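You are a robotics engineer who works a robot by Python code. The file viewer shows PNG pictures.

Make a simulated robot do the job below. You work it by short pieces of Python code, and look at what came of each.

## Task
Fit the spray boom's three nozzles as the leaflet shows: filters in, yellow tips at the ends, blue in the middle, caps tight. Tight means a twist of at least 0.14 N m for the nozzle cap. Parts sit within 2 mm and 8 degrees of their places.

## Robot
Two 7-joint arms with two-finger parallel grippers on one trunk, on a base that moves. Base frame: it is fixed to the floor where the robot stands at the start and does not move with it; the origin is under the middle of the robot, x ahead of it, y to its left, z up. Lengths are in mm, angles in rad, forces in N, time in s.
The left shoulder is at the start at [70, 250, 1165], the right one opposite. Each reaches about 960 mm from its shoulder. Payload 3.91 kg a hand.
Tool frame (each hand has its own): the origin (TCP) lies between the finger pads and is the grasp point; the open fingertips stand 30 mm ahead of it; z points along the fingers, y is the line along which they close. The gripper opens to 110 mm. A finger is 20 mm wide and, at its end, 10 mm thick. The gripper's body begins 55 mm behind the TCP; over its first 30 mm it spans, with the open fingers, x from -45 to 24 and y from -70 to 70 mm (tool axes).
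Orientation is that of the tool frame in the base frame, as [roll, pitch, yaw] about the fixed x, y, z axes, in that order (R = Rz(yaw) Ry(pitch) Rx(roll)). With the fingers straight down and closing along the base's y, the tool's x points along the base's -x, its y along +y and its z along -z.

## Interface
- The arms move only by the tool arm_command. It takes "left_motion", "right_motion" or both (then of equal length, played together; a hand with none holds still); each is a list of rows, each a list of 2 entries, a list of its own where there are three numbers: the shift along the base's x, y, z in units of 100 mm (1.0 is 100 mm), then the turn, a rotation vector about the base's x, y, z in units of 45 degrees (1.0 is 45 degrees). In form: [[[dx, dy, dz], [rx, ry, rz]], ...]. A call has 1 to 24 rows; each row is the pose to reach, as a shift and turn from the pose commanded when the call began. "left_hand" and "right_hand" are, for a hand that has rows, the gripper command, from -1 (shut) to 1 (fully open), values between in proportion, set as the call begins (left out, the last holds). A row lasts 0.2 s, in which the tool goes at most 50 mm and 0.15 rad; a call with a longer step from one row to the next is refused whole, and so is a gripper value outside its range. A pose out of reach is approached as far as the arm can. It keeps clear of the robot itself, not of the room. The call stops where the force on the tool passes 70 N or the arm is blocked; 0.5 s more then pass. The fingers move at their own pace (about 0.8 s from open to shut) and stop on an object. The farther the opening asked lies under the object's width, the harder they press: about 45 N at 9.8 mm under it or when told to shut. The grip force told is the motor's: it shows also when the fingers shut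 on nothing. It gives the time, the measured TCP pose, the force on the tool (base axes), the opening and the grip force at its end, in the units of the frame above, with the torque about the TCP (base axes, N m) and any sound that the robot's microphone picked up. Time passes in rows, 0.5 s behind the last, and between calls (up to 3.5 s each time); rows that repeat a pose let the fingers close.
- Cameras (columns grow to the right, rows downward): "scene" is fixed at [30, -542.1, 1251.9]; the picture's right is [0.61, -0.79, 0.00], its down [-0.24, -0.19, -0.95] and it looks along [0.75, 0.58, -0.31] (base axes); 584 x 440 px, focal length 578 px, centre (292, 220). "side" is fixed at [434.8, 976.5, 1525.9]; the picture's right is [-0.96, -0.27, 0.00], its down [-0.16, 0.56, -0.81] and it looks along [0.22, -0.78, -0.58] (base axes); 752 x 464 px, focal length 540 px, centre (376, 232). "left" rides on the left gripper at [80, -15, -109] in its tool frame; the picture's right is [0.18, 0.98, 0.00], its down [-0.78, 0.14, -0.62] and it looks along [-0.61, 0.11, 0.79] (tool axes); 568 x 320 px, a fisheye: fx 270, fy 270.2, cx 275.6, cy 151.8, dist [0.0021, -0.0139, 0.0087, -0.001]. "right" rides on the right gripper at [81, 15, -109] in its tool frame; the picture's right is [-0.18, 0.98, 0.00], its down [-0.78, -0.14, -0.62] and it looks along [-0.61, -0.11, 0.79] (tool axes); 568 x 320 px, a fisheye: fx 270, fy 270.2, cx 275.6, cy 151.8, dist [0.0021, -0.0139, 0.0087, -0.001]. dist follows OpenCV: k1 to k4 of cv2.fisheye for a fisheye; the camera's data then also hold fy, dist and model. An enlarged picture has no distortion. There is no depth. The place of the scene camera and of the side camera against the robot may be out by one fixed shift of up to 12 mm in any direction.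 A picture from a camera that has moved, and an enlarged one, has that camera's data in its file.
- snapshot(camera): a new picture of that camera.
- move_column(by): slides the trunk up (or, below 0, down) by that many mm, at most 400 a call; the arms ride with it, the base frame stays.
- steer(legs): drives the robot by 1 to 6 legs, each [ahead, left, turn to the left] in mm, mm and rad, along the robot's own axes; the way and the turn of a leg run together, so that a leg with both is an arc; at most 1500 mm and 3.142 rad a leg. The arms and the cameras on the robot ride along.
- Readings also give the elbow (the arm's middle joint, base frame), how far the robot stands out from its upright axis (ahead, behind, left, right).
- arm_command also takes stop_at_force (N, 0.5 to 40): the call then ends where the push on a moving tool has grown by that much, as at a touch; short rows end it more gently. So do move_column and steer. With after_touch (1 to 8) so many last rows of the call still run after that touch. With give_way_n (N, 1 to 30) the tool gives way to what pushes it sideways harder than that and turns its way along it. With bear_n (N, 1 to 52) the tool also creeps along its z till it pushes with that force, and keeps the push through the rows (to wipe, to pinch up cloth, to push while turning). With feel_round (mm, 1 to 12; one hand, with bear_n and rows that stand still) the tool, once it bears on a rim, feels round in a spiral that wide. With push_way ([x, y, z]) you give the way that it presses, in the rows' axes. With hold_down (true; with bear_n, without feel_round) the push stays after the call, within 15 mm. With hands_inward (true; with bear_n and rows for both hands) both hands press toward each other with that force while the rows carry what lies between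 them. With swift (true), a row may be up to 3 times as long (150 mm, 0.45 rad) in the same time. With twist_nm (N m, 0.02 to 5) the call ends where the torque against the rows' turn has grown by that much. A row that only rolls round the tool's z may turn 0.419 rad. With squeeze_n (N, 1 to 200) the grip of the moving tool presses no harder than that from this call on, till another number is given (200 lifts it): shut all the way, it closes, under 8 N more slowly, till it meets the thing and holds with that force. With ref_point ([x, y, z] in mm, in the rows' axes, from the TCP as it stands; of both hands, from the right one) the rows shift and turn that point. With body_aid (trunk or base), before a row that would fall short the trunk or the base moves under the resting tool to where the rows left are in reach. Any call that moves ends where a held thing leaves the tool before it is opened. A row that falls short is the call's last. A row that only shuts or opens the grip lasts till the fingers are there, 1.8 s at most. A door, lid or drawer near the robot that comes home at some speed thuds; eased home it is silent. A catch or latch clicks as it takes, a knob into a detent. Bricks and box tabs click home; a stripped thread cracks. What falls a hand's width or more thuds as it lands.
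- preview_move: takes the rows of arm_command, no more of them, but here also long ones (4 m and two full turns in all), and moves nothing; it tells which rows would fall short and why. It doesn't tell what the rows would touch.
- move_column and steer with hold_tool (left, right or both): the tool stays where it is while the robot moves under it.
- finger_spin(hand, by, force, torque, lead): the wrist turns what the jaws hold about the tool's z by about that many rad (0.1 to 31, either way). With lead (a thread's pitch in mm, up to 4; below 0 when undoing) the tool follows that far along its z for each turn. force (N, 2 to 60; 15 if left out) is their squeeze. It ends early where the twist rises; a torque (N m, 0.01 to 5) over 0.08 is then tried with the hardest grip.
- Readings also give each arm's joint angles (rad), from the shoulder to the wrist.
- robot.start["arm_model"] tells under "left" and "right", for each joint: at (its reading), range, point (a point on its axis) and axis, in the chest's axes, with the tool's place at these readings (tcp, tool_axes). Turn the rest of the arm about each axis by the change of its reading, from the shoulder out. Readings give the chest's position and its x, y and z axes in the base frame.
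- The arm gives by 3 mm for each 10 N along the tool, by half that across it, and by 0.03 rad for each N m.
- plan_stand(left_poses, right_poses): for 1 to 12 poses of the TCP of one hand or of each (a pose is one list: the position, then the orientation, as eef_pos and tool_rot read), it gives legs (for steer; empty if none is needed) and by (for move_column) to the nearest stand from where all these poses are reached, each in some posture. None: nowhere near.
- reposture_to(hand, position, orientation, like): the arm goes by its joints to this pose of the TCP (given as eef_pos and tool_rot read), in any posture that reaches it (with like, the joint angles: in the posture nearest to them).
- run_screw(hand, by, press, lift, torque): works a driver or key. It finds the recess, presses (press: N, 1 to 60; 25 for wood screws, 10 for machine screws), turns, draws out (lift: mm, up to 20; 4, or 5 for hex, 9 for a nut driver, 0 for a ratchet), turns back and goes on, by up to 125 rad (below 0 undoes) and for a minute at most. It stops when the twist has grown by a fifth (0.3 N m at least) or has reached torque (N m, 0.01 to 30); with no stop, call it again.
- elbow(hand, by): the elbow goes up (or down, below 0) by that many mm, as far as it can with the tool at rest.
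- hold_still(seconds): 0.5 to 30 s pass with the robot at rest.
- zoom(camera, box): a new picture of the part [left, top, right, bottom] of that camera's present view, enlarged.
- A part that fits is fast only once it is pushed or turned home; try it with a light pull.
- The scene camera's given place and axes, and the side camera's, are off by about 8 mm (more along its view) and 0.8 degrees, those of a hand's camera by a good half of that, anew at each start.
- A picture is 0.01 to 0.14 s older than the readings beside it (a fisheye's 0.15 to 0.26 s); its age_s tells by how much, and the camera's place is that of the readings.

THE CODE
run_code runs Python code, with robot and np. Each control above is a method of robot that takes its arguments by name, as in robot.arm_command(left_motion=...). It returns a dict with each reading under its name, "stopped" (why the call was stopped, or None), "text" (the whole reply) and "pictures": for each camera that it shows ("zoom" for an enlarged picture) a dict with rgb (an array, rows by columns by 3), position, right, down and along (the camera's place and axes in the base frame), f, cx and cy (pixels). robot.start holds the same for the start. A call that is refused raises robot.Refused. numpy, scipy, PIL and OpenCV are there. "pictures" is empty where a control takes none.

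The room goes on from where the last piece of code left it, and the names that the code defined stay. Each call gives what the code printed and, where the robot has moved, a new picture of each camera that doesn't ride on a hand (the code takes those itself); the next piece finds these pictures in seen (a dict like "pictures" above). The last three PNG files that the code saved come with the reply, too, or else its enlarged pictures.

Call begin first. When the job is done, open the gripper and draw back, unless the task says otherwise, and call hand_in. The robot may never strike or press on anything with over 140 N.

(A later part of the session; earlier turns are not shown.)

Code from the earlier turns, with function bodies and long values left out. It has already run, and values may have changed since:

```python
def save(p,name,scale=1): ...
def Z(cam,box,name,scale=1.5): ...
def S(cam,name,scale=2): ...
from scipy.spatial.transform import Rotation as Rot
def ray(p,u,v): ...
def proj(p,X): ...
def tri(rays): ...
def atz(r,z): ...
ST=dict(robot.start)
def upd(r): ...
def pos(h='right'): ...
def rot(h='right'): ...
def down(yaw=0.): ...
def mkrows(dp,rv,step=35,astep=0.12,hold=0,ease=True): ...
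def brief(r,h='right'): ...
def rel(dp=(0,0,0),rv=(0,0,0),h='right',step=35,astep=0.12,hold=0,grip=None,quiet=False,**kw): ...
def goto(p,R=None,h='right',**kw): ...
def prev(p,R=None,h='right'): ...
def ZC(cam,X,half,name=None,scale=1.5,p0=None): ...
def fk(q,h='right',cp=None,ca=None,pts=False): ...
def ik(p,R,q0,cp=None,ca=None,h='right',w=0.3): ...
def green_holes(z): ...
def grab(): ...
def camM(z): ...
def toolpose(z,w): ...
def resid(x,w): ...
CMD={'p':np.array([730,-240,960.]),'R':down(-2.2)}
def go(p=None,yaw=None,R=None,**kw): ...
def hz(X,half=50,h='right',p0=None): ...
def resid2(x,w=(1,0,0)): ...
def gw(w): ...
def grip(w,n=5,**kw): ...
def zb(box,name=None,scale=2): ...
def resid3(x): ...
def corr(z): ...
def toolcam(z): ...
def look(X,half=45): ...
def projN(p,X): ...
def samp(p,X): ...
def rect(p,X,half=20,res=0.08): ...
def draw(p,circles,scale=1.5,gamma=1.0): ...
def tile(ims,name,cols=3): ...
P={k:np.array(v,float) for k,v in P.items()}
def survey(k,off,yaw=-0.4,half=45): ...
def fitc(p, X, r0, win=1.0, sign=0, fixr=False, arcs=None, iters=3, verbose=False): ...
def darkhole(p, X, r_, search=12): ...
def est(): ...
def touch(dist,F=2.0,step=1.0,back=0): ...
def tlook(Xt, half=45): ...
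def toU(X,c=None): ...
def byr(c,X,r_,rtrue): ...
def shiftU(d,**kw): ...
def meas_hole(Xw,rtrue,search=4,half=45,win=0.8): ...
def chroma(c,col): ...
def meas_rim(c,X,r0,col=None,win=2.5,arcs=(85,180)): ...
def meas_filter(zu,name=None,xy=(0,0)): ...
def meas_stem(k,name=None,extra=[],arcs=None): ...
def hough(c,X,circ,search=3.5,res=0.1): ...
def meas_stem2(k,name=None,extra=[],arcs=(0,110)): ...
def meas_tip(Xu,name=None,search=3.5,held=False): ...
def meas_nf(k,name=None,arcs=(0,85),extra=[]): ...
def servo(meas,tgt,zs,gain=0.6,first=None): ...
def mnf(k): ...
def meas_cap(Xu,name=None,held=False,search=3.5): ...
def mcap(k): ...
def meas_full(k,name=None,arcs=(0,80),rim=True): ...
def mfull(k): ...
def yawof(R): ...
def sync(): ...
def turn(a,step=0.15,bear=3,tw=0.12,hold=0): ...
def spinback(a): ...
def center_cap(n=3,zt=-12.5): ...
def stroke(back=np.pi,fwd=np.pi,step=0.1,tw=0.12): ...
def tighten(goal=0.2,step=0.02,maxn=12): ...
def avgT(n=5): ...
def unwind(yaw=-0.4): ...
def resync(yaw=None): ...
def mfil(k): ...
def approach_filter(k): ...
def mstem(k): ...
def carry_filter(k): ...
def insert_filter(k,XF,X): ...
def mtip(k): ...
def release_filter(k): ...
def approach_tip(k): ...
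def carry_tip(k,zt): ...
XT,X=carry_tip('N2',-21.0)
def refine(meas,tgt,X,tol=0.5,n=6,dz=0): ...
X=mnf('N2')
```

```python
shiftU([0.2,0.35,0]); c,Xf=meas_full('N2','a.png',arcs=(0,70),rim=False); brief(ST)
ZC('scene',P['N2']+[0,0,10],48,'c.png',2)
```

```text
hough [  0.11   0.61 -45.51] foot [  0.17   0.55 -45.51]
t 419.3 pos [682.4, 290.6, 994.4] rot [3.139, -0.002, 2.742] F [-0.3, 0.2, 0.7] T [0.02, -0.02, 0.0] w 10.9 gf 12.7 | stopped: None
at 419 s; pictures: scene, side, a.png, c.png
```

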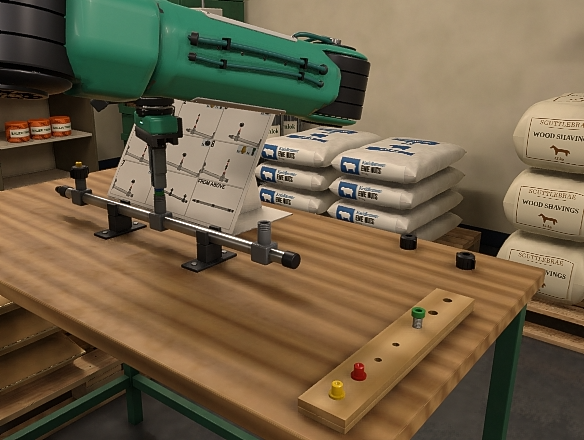

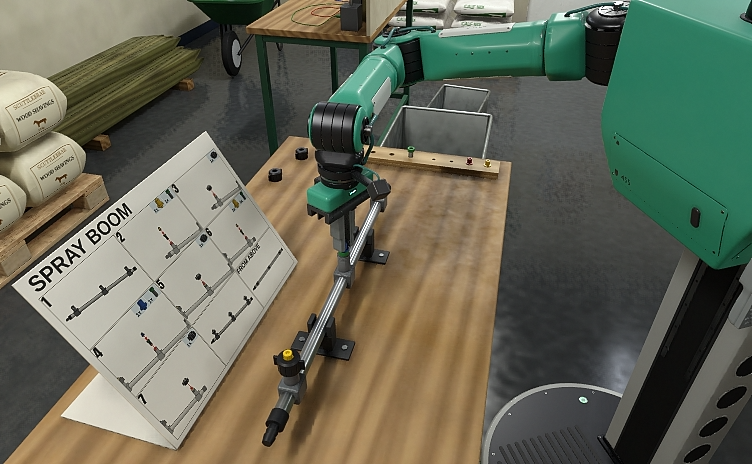

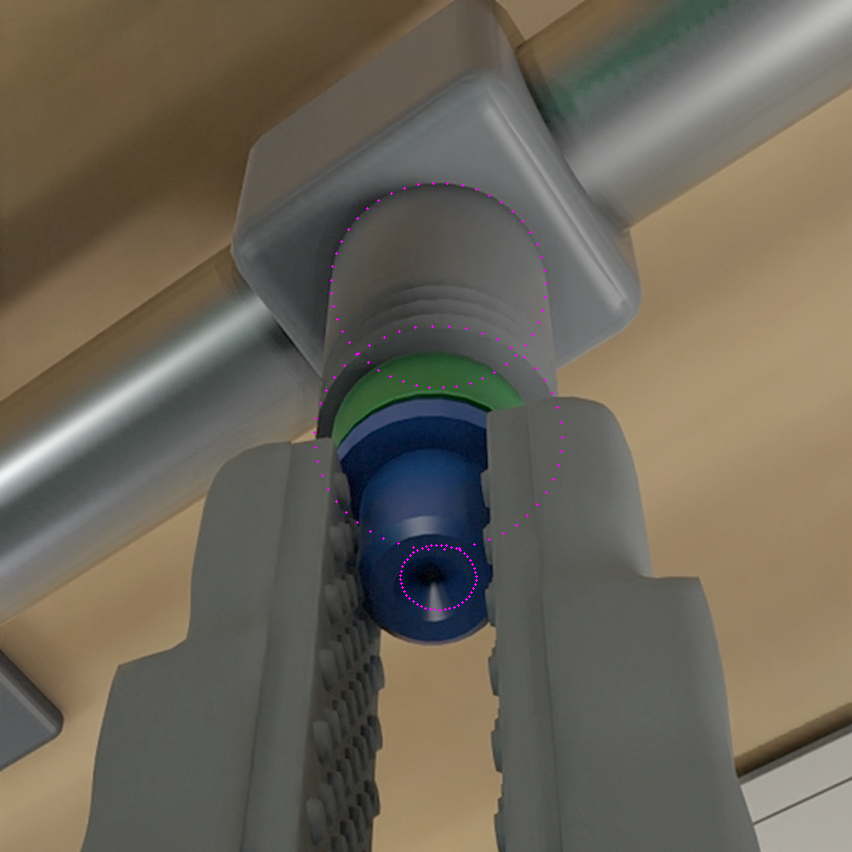

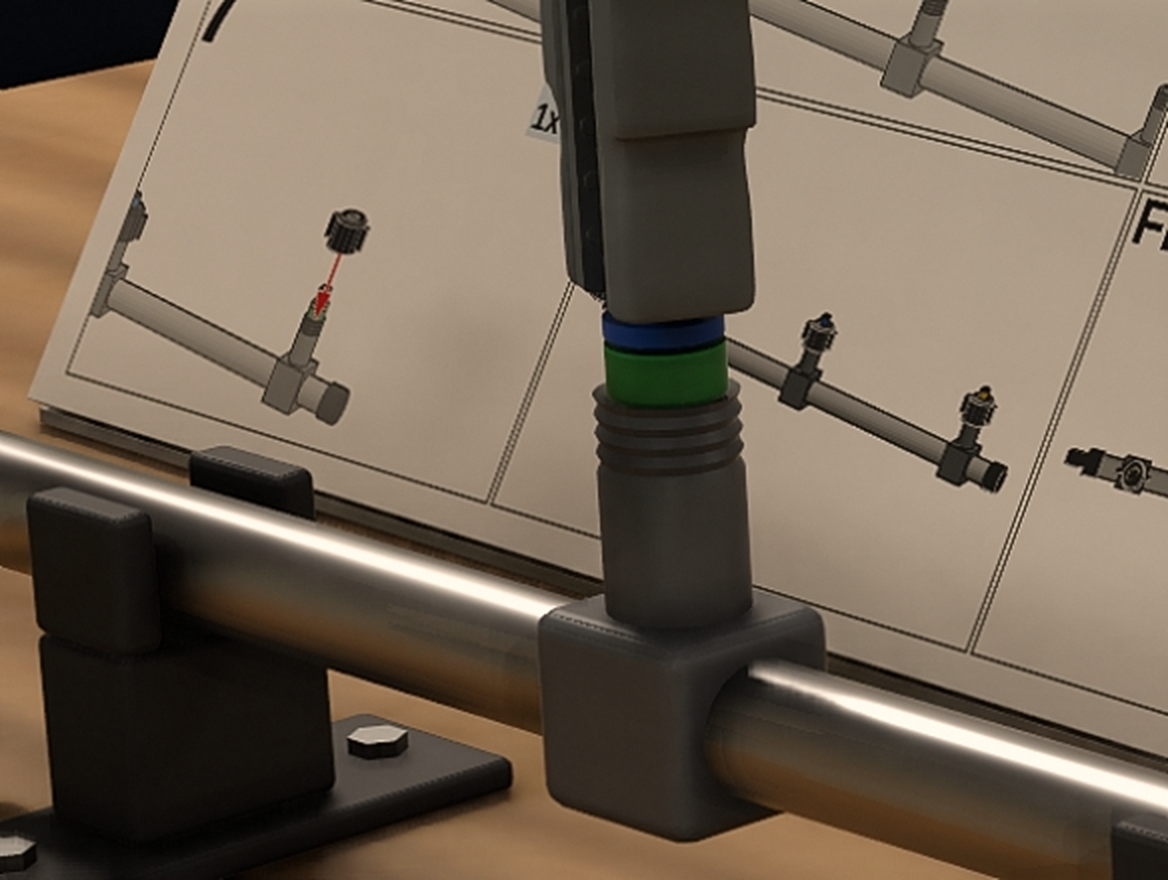

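```python
def release_tip(k):
    grip(26,4); go(CMD['p']+[0,0,22],step=4,hold=2,quiet=True)
    meas_full(k); meas_tip(toU(P[k]+[0,0,23]),'b.png'); ZC('scene',P[k]+[0,0,10],48,'c.png',2)
def approach_cap(k,yaw):
    go([CMD['p'][0],CMD['p'][1],1070],quiet=True); go([700,0,1070],-0.4,quiet=True,grip=gw(56)); go(P[k]+[-25,0,150],yaw,quiet=True,hold=4); resync(yaw)
    go(P[k]+[0,0,50],step=20,hold=3); print(ST['right_joint angles'])
    X=servo(lambda:mcap(k),(0,0),[-32,-20,-13])
    for i in range(3):
        if np.linalg.norm(X[:2])>0.5 or X[2]<-14: X=servo(lambda:mcap(k),(0,0),[-12.7],first=X,gain=0.5)
    return X
release_tip('N2'); XC0=approach_cap('C2',-2.26); print(XC0)
```

```text
t 420.5 pos [682.8, 290.4, 994.7] rot [3.14, -0.002, 2.742] F [0.4, -1.1, -0.1] T [-0.01, 0.0, 0.02] w 25.6 gf 0.1 | stopped: None
  hough [  0.33  -0.32 -67.74] foot [  0.26  -0.29 -67.74] rim [  0.42  -0.26 -67.74] 10.94 by-r [  0.53  -0.28 -67.99]
  tip hough [  0.63  -1.09 -44.74] body [  0.52  -1.06 -45.74] 5.96 flange [  0.45  -1.07 -59.74] 8.99 by-r [  0.28  -1.04 -44.38]
  tilt err mrad [-7.   -0.35 -1.18] pos err [-0.83  3.07  0.23]
t 433.0 pos [977.3, -65.1, 923.3] rot [-3.141, -0.005, 0.881] F [0.8, 0.8, -0.8] T [-0.02, -0.01, -0.02] w 55.8 gf 0.1 | stopped: None
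[1.183, 1.03, -1.271, 0.939, -1.705, 1.421, -0.445]
  cap hough [ -0.06   1.67 -50.42] top [ -0.07   1.65 -50.42] 13.03 by-r [ -0.23   1.67 -50.1 ]
  cap hough [  0.3    0.28 -31.34] top [  0.3    0.23 -31.34] 12.94 by-r [  0.68   0.16 -32.02]
  cap hough [  0.59   0.46 -19.73] top [  0.51   0.48 -19.73] 12.95 by-r [  0.81   0.43 -20.21]
  cap hough [ -0.34   0.3  -13.58] top [ -0.35   0.18 -13.58] 12.98 by-r [ -0.23   0.16 -13.77]
[ -0.29   0.17 -13.67]
at 437 s; pictures: scene, side, b.png, c.png, a.png
```

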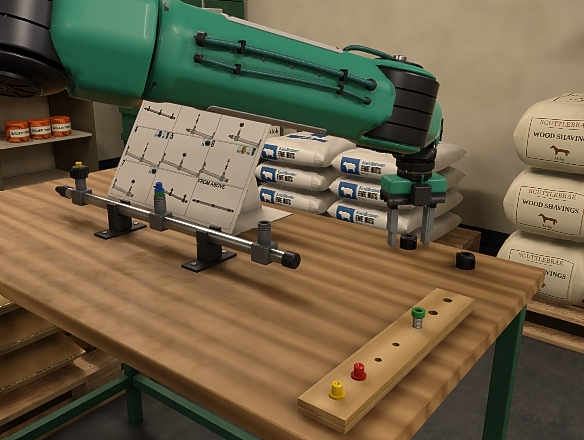

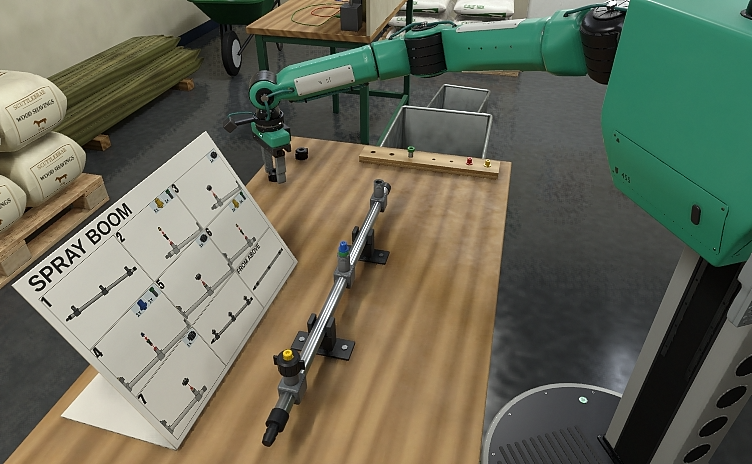

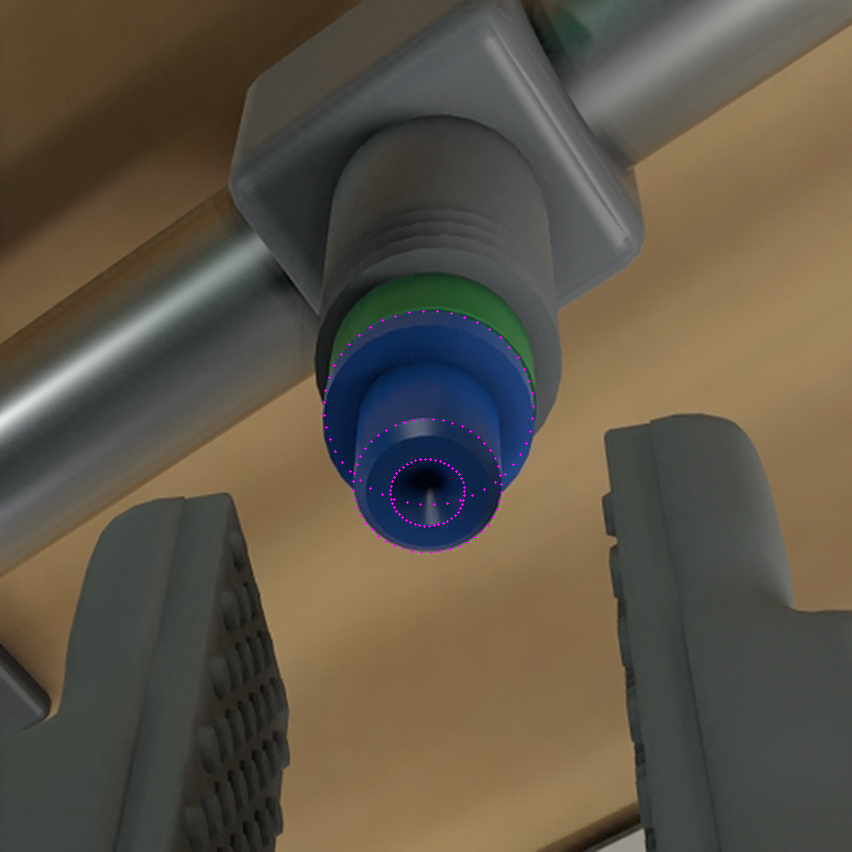

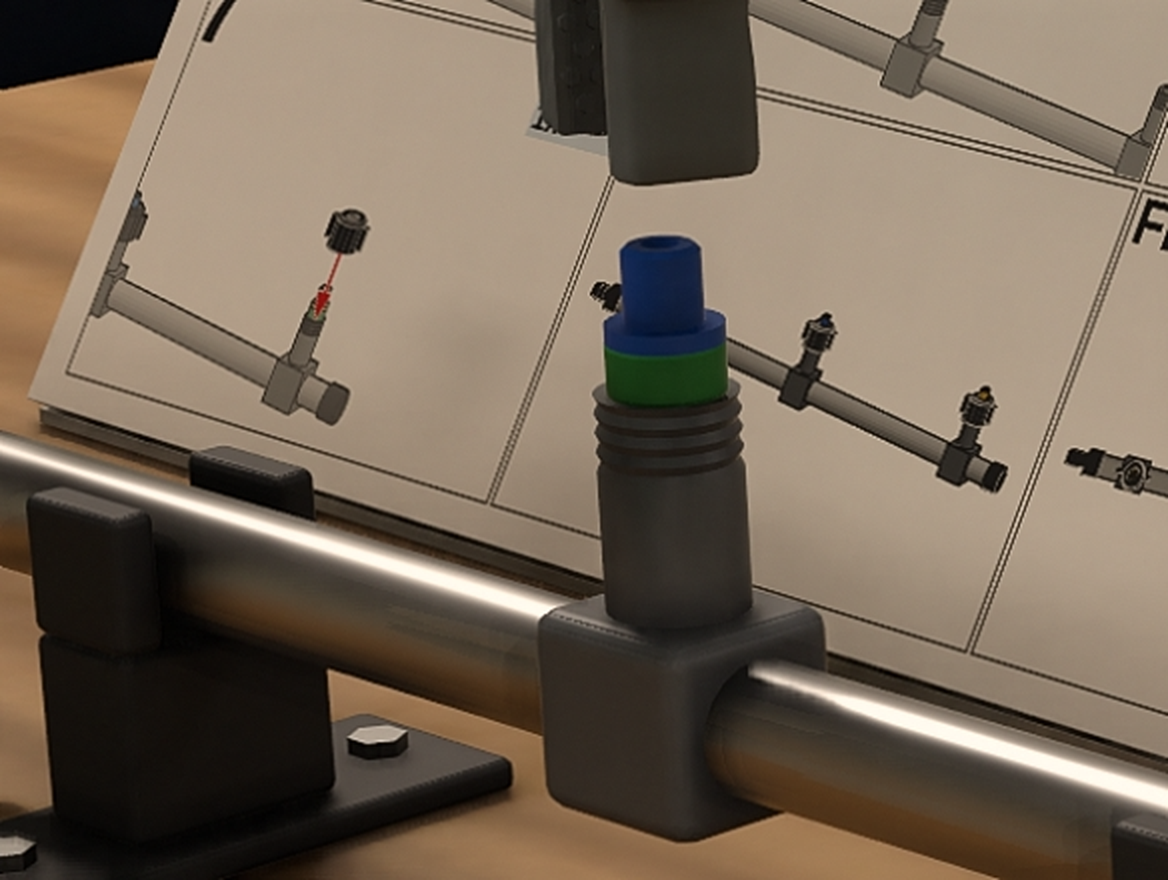

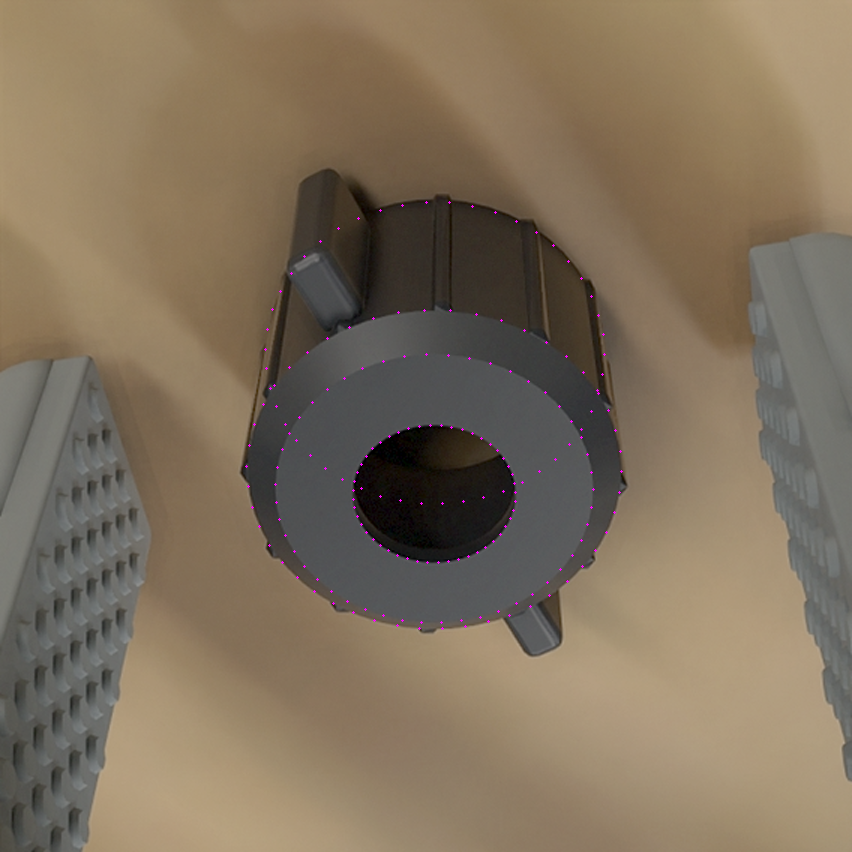

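```python
def carry_cap(k,zc,dy=0.0):
    r=grip(0,9,squeeze_n=14); assert 28<r['right_grip_width']<33
    go(CMD['p']+[0,0,15],step=4,quiet=True); go(CMD['p']+[-20,0,175],quiet=True,hold=1); meas_cap([0,0,zc])
    go([720,0,1080],-0.4,quiet=True); go(P[k]+[0,0,125],quiet=True,hold=4); resync(-0.4); go(P[k]+[0,0,85],step=10,hold=3)
    c,XC,Xr=meas_cap([0,0,zc]); d=zc+12.5; tgt=(XC[0]-0.2,XC[1]+dy)
    X=servo(lambda:mfull(k),tgt,[-68+d,-60+d,-52+d,-46+d,-42+d])
    X=refine(lambda:mfull(k),tgt,X,n=4,dz=-0.2); print(XC,X,ST['right_force'])
    ZC('side',P[k]+[0,0,10],62,'b.png'); ZC('scene',P[k]+[0,0,10],48,'c.png',2)
    return XC,X
XC,X=carry_cap('N2',-13.6,0.3)
```

```text
t 440.9 pos [978.5, -65.9, 887.0] rot [-3.142, -0.002, 0.881] F [-0.2, 0.7, 1.1] T [0.01, 0.01, 0.0] w 30.1 gf 12.3 | stopped: None
  cap hough [ -1.5   0.  -13.6] top [ -1.57   0.09 -13.6 ] 12.91 by-r [ -1.04  -0.01 -14.44]
  tilt err mrad [-2.48  3.42 -2.35] pos err [ 0.58 -0.21  2.37]
t 452.8 pos [681.4, 291.0, 1033.1] rot [-3.139, -0.004, 2.739] F [0.5, 0.3, -0.7] T [0.02, 0.01, -0.02] w 30.1 gf 12.8 | stopped: None
  cap hough [ -1.5   0.  -13.6] top [ -1.53   0.09 -13.6 ] 12.89 by-r [ -0.89  -0.03 -14.63]
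  hough [  0.73   0.47 -84.49] foot [  0.66   0.55 -84.49] rim [  0.78   0.46 -84.49] 10.97 by-r [  0.7    0.47 -84.3 ]
  hough [ -1.72   0.44 -67.85] foot [ -1.75   0.55 -67.85] rim [ -1.77   0.49 -67.85] 10.89 by-r [ -1.28   0.4  -68.96]
  hough [ -1.37   0.06 -61.84] foot [ -1.53   0.03 -61.84] rim [ -1.31  -0.1  -61.84] 11.03 by-r [ -1.82  -0.   -60.71]
  hough [ -0.68   0.57 -52.49] foot [ -1.1    0.79 -52.49]
  hough [ -2.18   0.12 -46.53] foot [ -2.2    0.03 -46.53]
  hough [ -1.05   0.78 -43.73] foot [ -1.2    0.67 -43.73]
  hough [ -1.48   0.73 -42.88] foot [ -1.42   0.7  -42.88]
[ -1.53   0.09 -13.6 ] [ -1.42   0.7  -42.88] [-0.6, 0.0, 0.0]
at 460 s; pictures: scene, side, a.png, b.png, c.png
```

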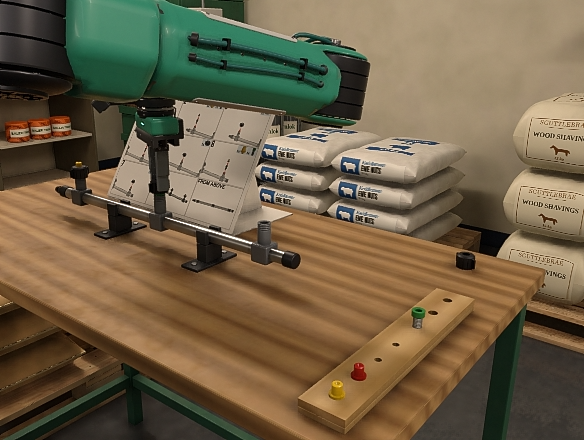

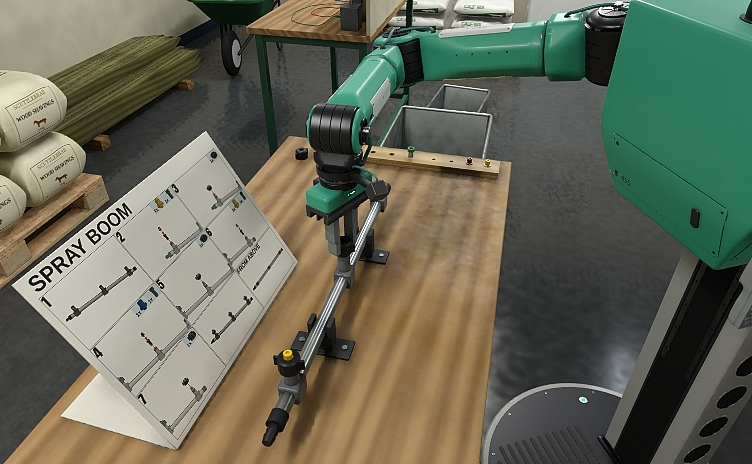

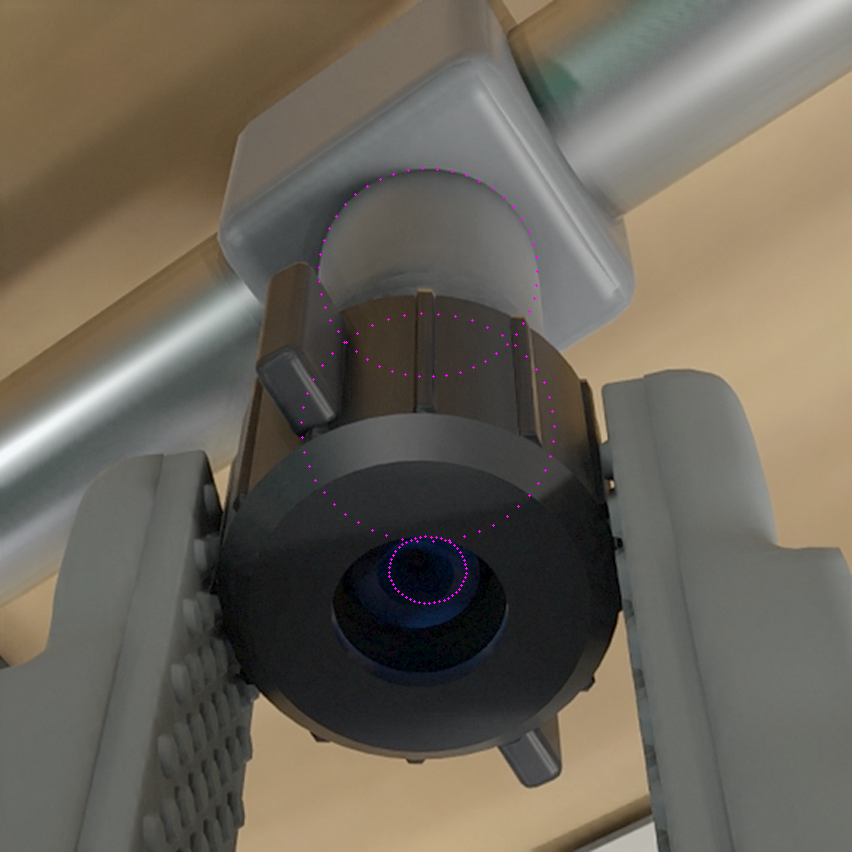

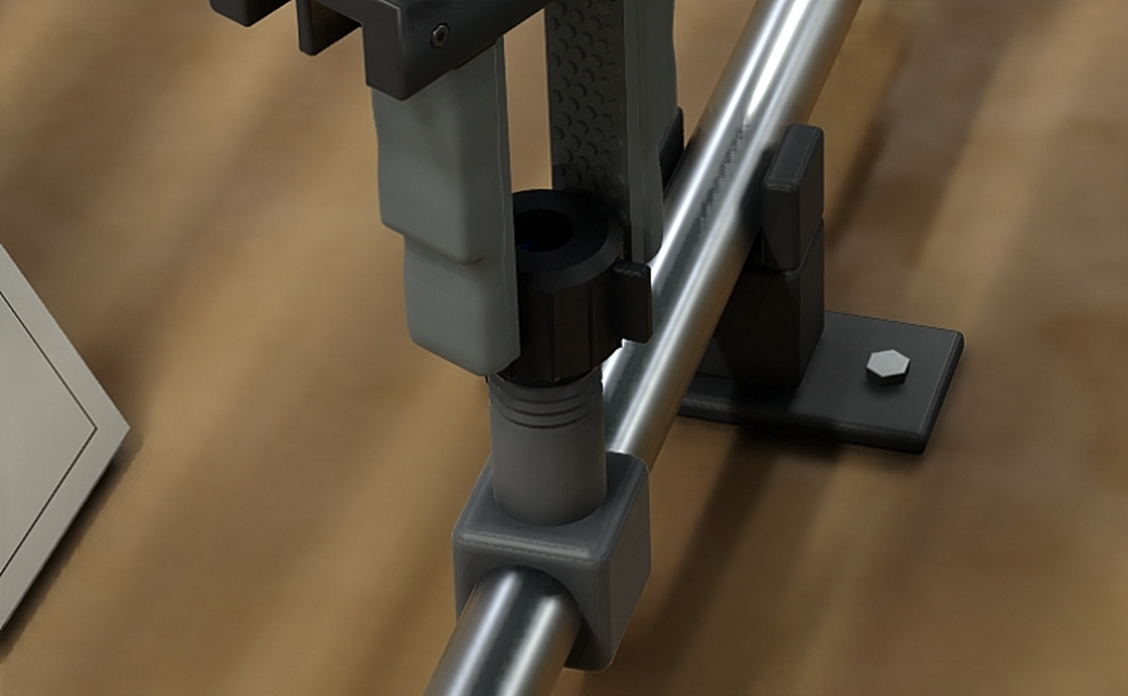

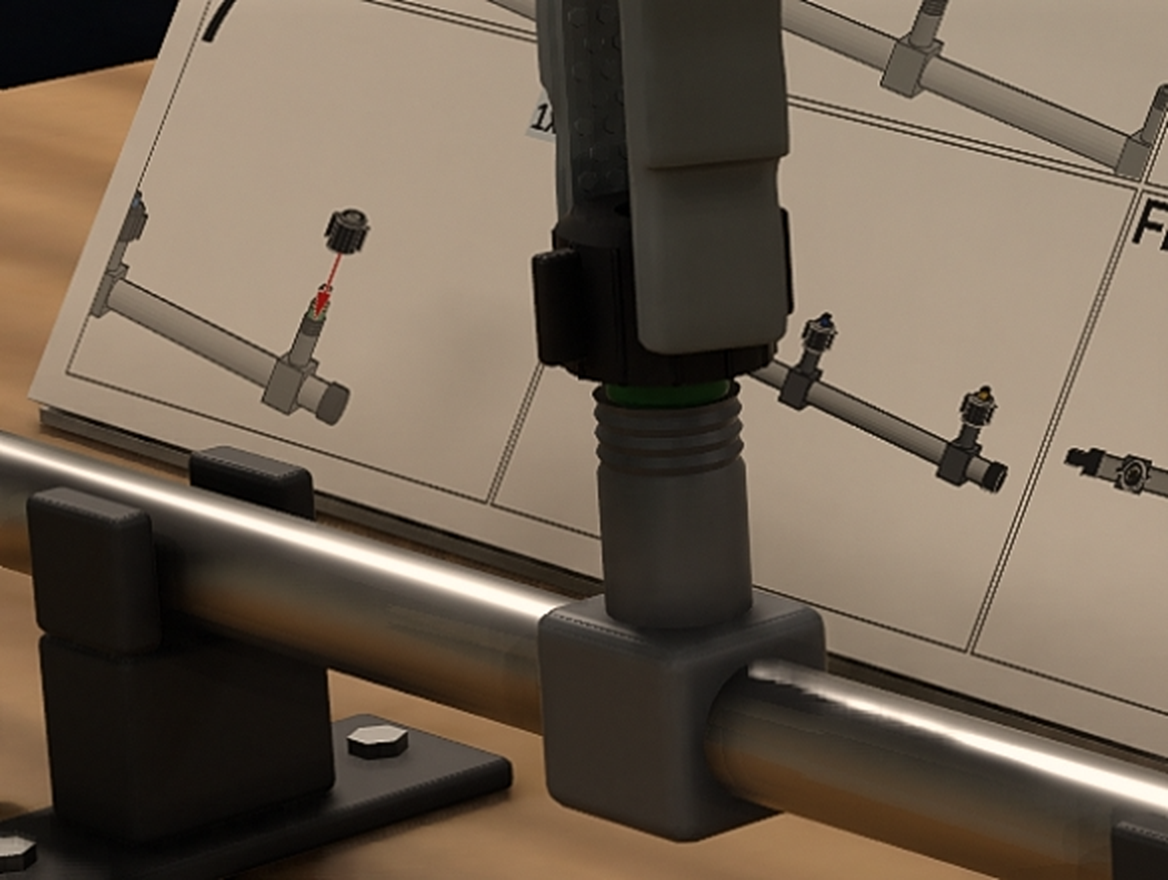

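```python
shiftU([-0.2,0.1,-0.5]); X=mfull('N2')
r=touch(12,F=3.5,step=0.5); X=mfull('N2'); c,Xt,XC=meas_cap([-1,0,-14.5])
ZC('side',P['N2']+[0,0,10],62,'b.png'); ZC('scene',P['N2']+[0,0,10],48,'c.png',2)
```

```text
hough [ -1.6    0.77 -42.88] foot [ -1.53   0.74 -42.88]
t 465.1 pos [684.1, 290.6, 985.2] rot [-3.14, -0.004, 2.739] F [-0.7, 1.1, -1.2] T [0.04, 0.04, -0.03] w 30.1 gf 12.4 | stopped: stopped in row 20 (right hand): the force on the tool changed by as much as was asked; the commanded pose now lies on the row's line, as far along as the tool got
  est [684.26 290.75 984.91]
  hough [ -1.12   0.08 -35.61] foot [ -1.12   0.02 -35.61]
  cap hough [ -1.4   0.  -14.5] top [ -1.4    0.01 -14.5 ] 12.95 by-r [ -1.08  -0.05 -15.  ]
at 465 s; pictures: scene, side, a.png, b.png, c.png
```

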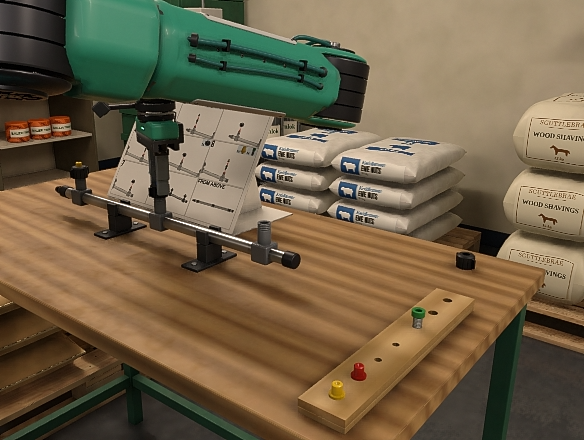

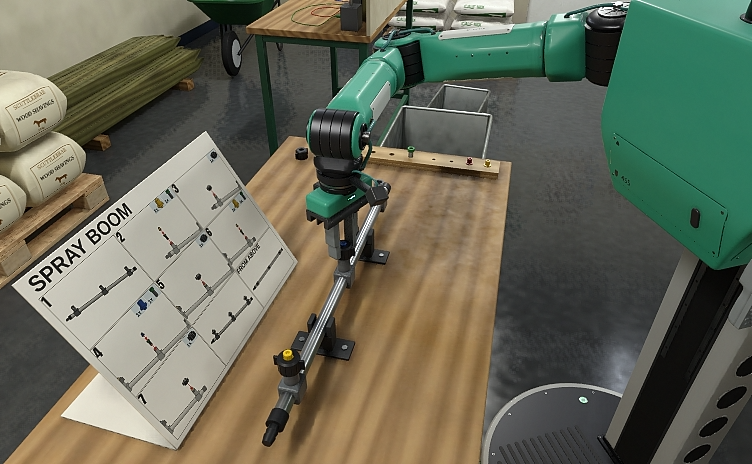

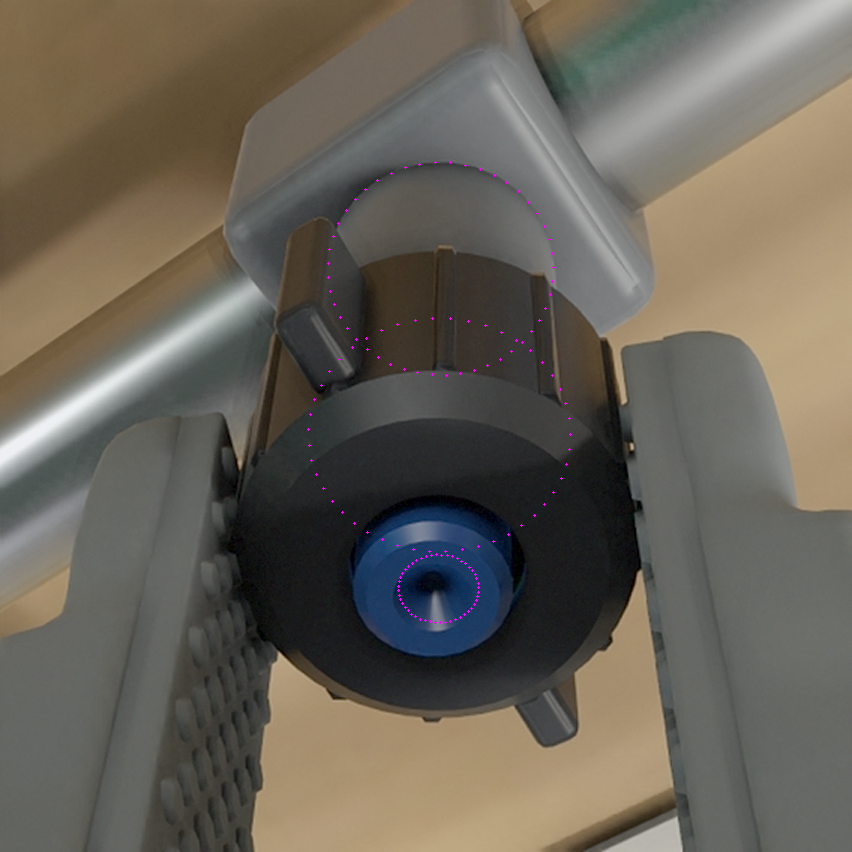

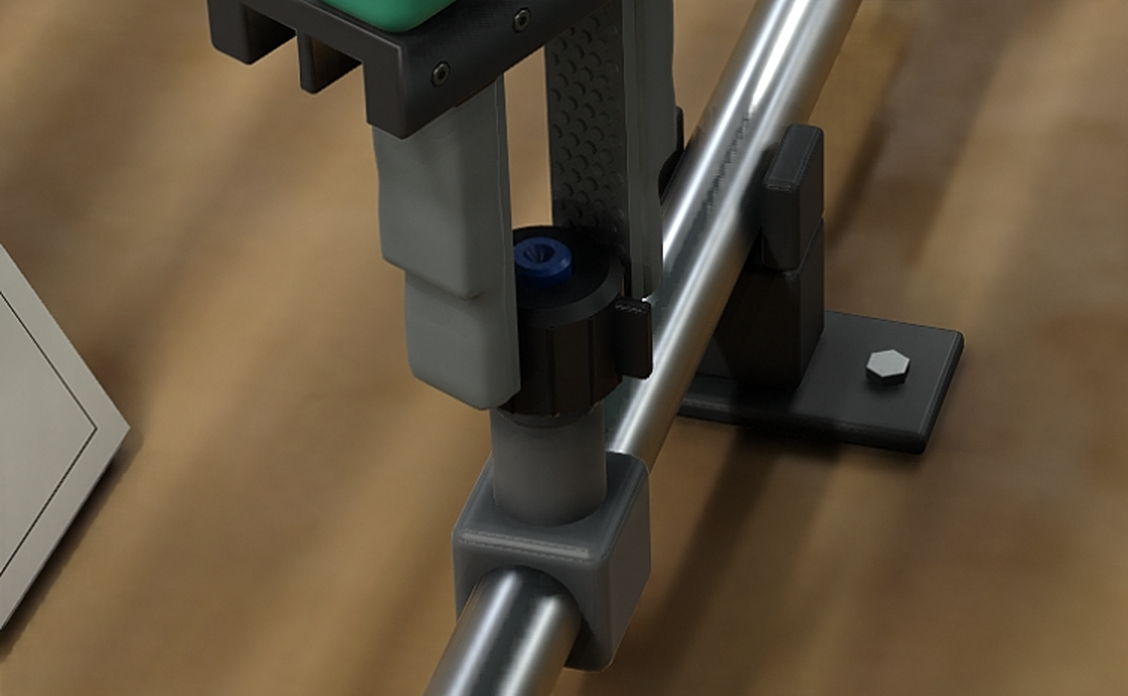

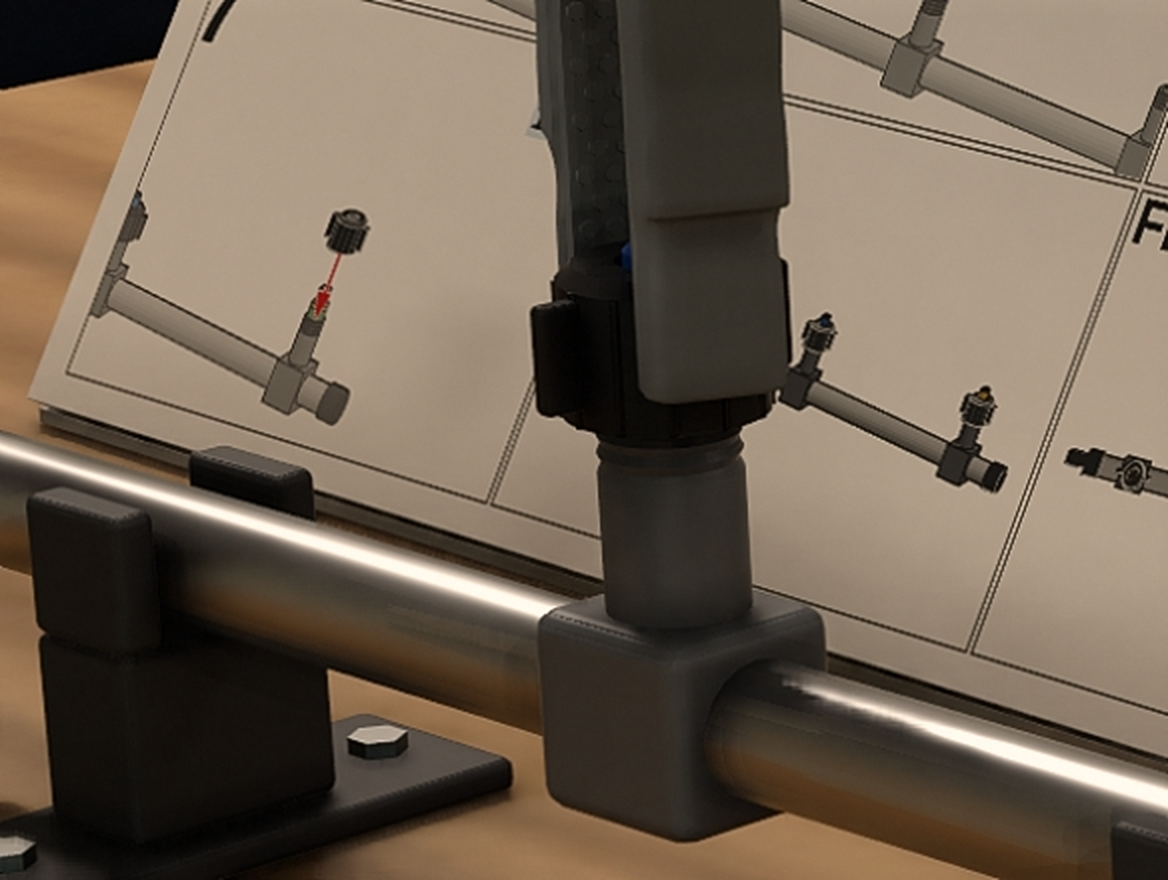

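```python
def turn_ref(a,xy,step=0.15,bear=3,tw=0.12):
    n=int(np.ceil(abs(a)/step)); rows=[[[0,0,0],[0,0,-a*(i+1)/n/(np.pi/4)]] for i in range(n)]
    off=(CMD['R'].as_matrix()*[-1,1,-1.])@np.array([xy[0],xy[1],0.])
    R0=rot(); r=upd(robot.arm_command(right_motion=rows,bear_n=bear,twist_nm=tw,ref_point=[float(v) for v in off])); brief(r)
    t,R=est(); y=(Rot.from_matrix(R)*R0.inv()).as_rotvec()[2]; d=Rot.from_euler('z',y if r['stopped'] else -a)
    CMD['R']=d*CMD['R']; CMD['p']=CMD['p']+off-d.apply(off); CMD['p'][2]=t[2]
    print('  turned %.3f'%-y,'est',t,'q7',r['right_joint angles'][6],'elbow',r['right_elbow']); return r
print(ST['right_joint angles'])
for i in range(3):
    r=turn_ref(1.3,(-1.1,0))
    if r['stopped']: break
meas_cap([-1,0,-14.5],'a.png')
ZC('scene',P['N2']+[0,0,10],48,'c.png',2)
```

```text
[1.311, 0.716, -1.405, 1.787, -1.761, 1.604, -1.141]
t 467.3 pos [682.8, 289.3, 984.2] rot [-3.139, -0.003, 1.443] F [-1.7, 0.6, 1.3] T [0.02, -0.02, 0.06] w 30.1 gf 12.8 | stopped: None
  turned 1.296 est [681.74 289.68 984.06] q7 0.148 elbow [667.4, -82.5, 1145.4]
t 469.6 pos [680.6, 290.0, 982.9] rot [3.141, -0.004, 0.134] F [-1.8, 1.4, 1.1] T [0.08, -0.02, 0.02] w 30.1 gf 12.4 | stopped: None
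  turned 1.309 est [680.33 290.97 982.61] q7 1.445 elbow [665.0, -79.6, 1123.7]
t 471.8 pos [680.7, 291.7, 981.7] rot [-3.141, 0.0, -1.159] F [-2.5, 3.5, 1.5] T [0.07, -0.02, 0.02] w 30.1 gf 12.3 | stopped: None
  turned 1.293 est [682.07 292.29 982.06] q7 2.709 elbow [653.3, -70.7, 1096.7]
  cap hough [ -1.3   0.  -14.5] top [ -1.35   0.03 -14.5 ] 12.95 by-r [ -1.03  -0.03 -15.02]
at 472 s; pictures: scene, side, a.png, c.png
```

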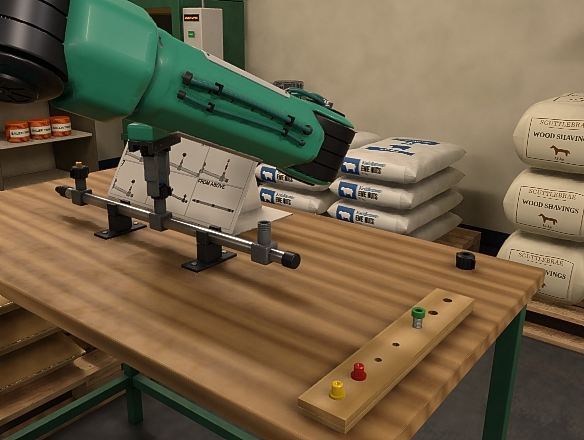

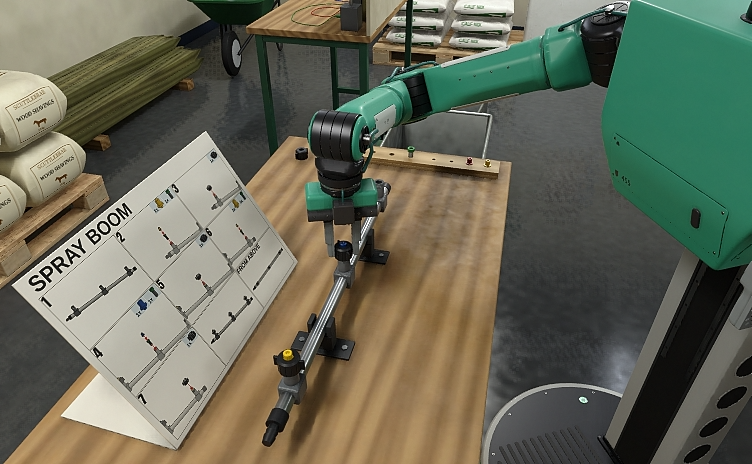

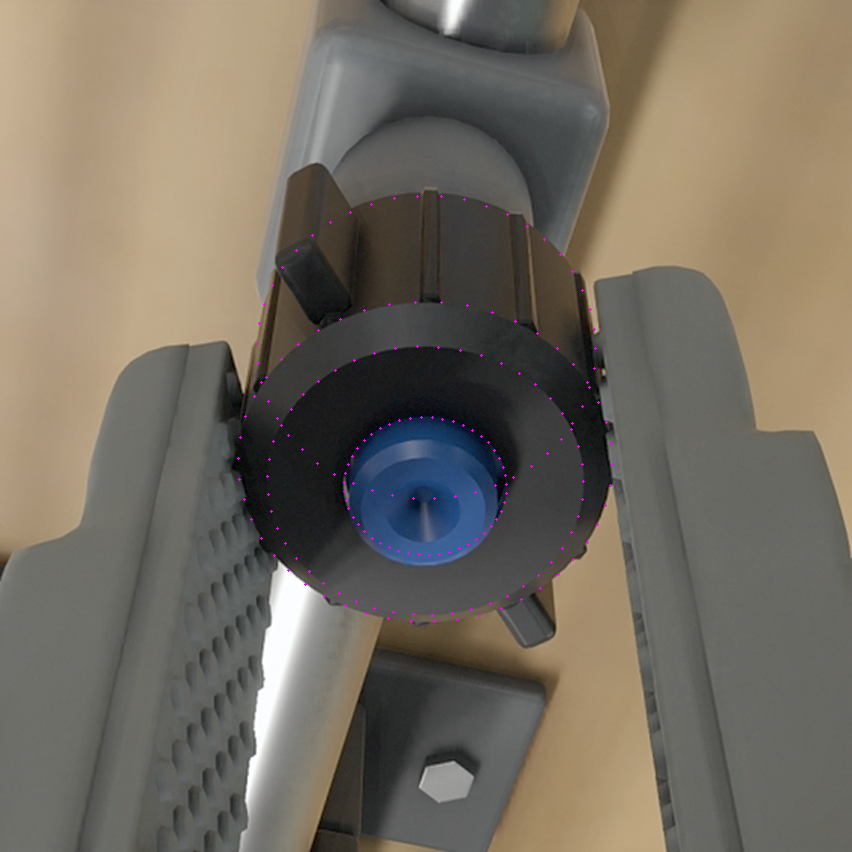

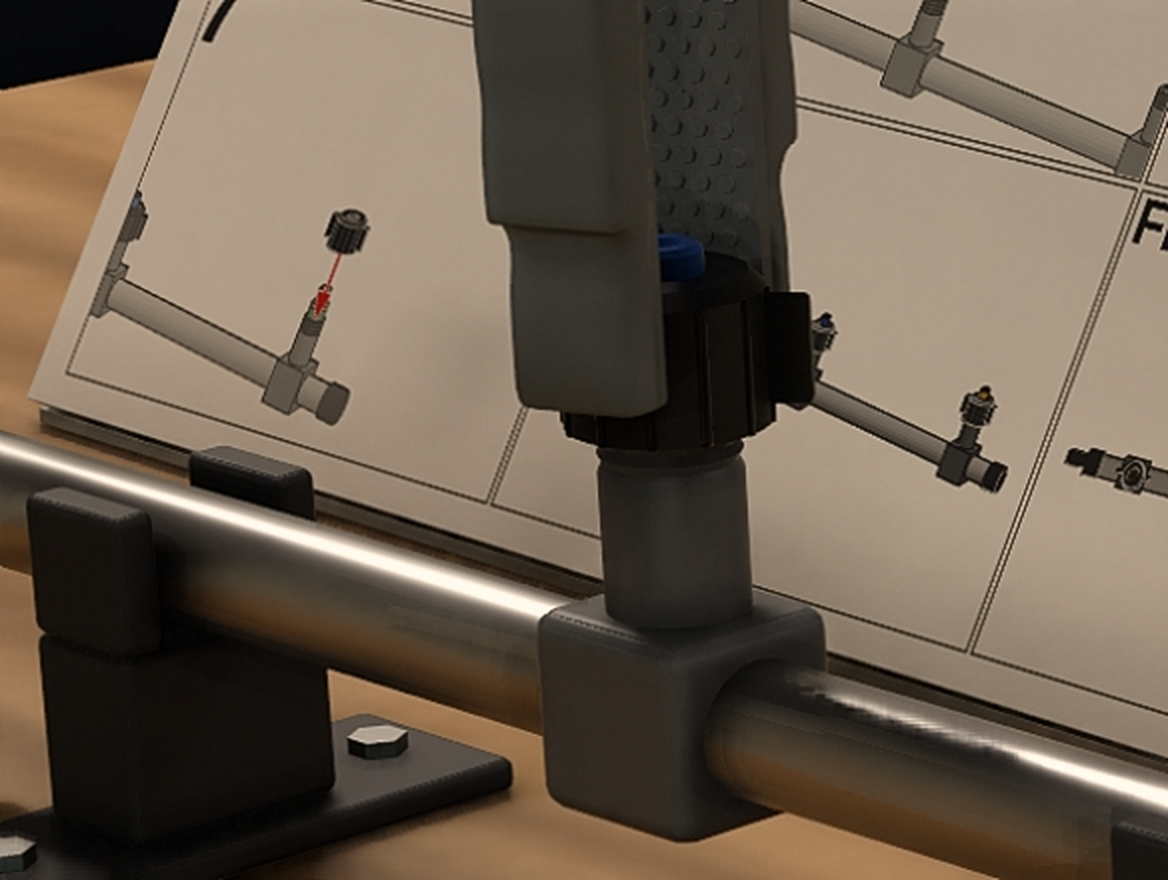

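```python
def stroke(back=np.pi,fwd=np.pi,step=0.1,tw=0.12):
    grip(62,3)
    ez=ST['right_elbow'][2]
    if ez<1200: upd(robot.elbow(hand='right',by=float(min(150,1250-ez))))
    spinback(back); center_cap(4); grip(0,7,squeeze_n=16)
    for i in range(2):
        r=turn(fwd/2,step=step,tw=tw)
        if r['stopped']: break
    return r
r=stroke(back=3.44,step=0.12)
if not r['stopped']: r=stroke(step=0.1)
meas_cap([0,0,-12.5],'a.png')
ZC('scene',P['N2']+[0,0,10],48,'c.png',2)
```

```text
t 473.6 pos [681.1, 291.7, 982.0] rot [-3.141, -0.002, -1.159] F [-0.8, 0.0, 0.0] T [0.0, 0.01, -0.02] w 62.5 gf 0.0 | stopped: None
t 481.0 pos [682.7, 291.5, 981.9] rot [-3.137, 0.0, 2.282] F [0.1, -0.3, 0.4] T [0.02, 0.01, 0.01] w 62.5 gf 0.0 | stopped: None
  q [1.564, 0.707, -1.765, 1.782, -1.616, 1.379, -0.653] [681.2, -71.8, 1245.7]
  cap hough [ -0.2  -0.5 -12.5] top [ -0.33  -0.5  -12.5 ] 12.84 by-r [  0.67  -0.7  -14.06]
  cap hough [  0.5  -0.4 -12.5] top [  0.42  -0.39 -12.5 ] 12.92 by-r [  0.9   -0.49 -13.24]
  cap hough [ -0.1   0.5 -12.5] top [ -0.16   0.53 -12.5 ] 12.9 by-r [  0.49   0.42 -13.5 ]
  cap hough [  0.3  -1.  -12.5] top [  0.37  -0.98 -12.5 ] 13.08 by-r [ -0.1   -0.89 -11.77]
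t 488.4 pos [682.8, 289.7, 980.1] rot [-3.138, 0.0, 2.28] F [0.0, -1.3, 1.3] T [-0.03, -0.03, 0.01] w 29.1 gf 13.2 | stopped: None
t 491.7 pos [681.6, 290.4, 978.5] rot [3.142, -0.005, 0.711] F [-1.7, 0.1, 3.9] T [0.01, 0.05, 0.03] w 29.1 gf 12.8 | stopped: None
  turned 1.569 est [681.64 291.2  978.91] q7 0.918 []
t 494.9 pos [683.4, 290.7, 978.3] rot [-3.14, 0.003, -0.859] F [-2.2, 2.4, 1.6] T [0.0, 0.06, 0.02] w 29.1 gf 13.0 | stopped: None
  turned 1.569 est [683.14 291.49 978.09] q7 2.48 []
t 495.9 pos [682.8, 291.6, 977.6] rot [3.141, -0.005, -0.861] F [0.0, -0.1, 0.3] T [0.0, -0.04, 0.0] w 62.0 gf 0.1 | stopped: None
t 500.8 pos [683.0, 291.5, 977.9] rot [-3.136, -0.002, 2.285] F [-0.2, 0.1, 0.8] T [0.01, 0.0, -0.05] w 62.0 gf 0.0 | stopped: None
  q [1.492, 0.716, -1.686, 1.78, -1.662, 1.419, -0.661] [682.3, -78.1, 1230.1]
  cap hough [  0.6  -0.2 -12.5] top [  0.58  -0.22 -12.5 ] 13.08 by-r [  0.06  -0.12 -11.7 ]
t 504.6 pos [683.8, 290.6, 977.1] rot [-3.138, 0.0, 2.285] F [0.7, -1.8, 0.0] T [0.04, -0.06, -0.01] w 29.0 gf 13.6 | stopped: None
t 508.2 pos [681.5, 290.6, 976.1] rot [-3.139, -0.001, 0.71] F [-2.7, -2.6, 2.5] T [0.0, -0.04, 0.01] w 29.1 gf 13.5 | stopped: None
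  turned 1.575 est [681.89 291.03 976.51] q7 0.915 []
t 511.8 pos [681.8, 293.0, 975.4] rot [-3.141, -0.003, -0.863] F [-2.2, 2.6, 1.4] T [-0.02, -0.02, 0.03] w 29.0 gf 13.5 | stopped: None
  turned 1.573 est [682.02 292.78 976.07] q7 2.482 []
  cap hough [  0.3  -0.2 -12.5] top [  0.28  -0.18 -12.5 ] 13.13 by-r [ -0.49  -0.03 -11.31]
at 512 s; pictures: scene, side, a.png, c.png
```

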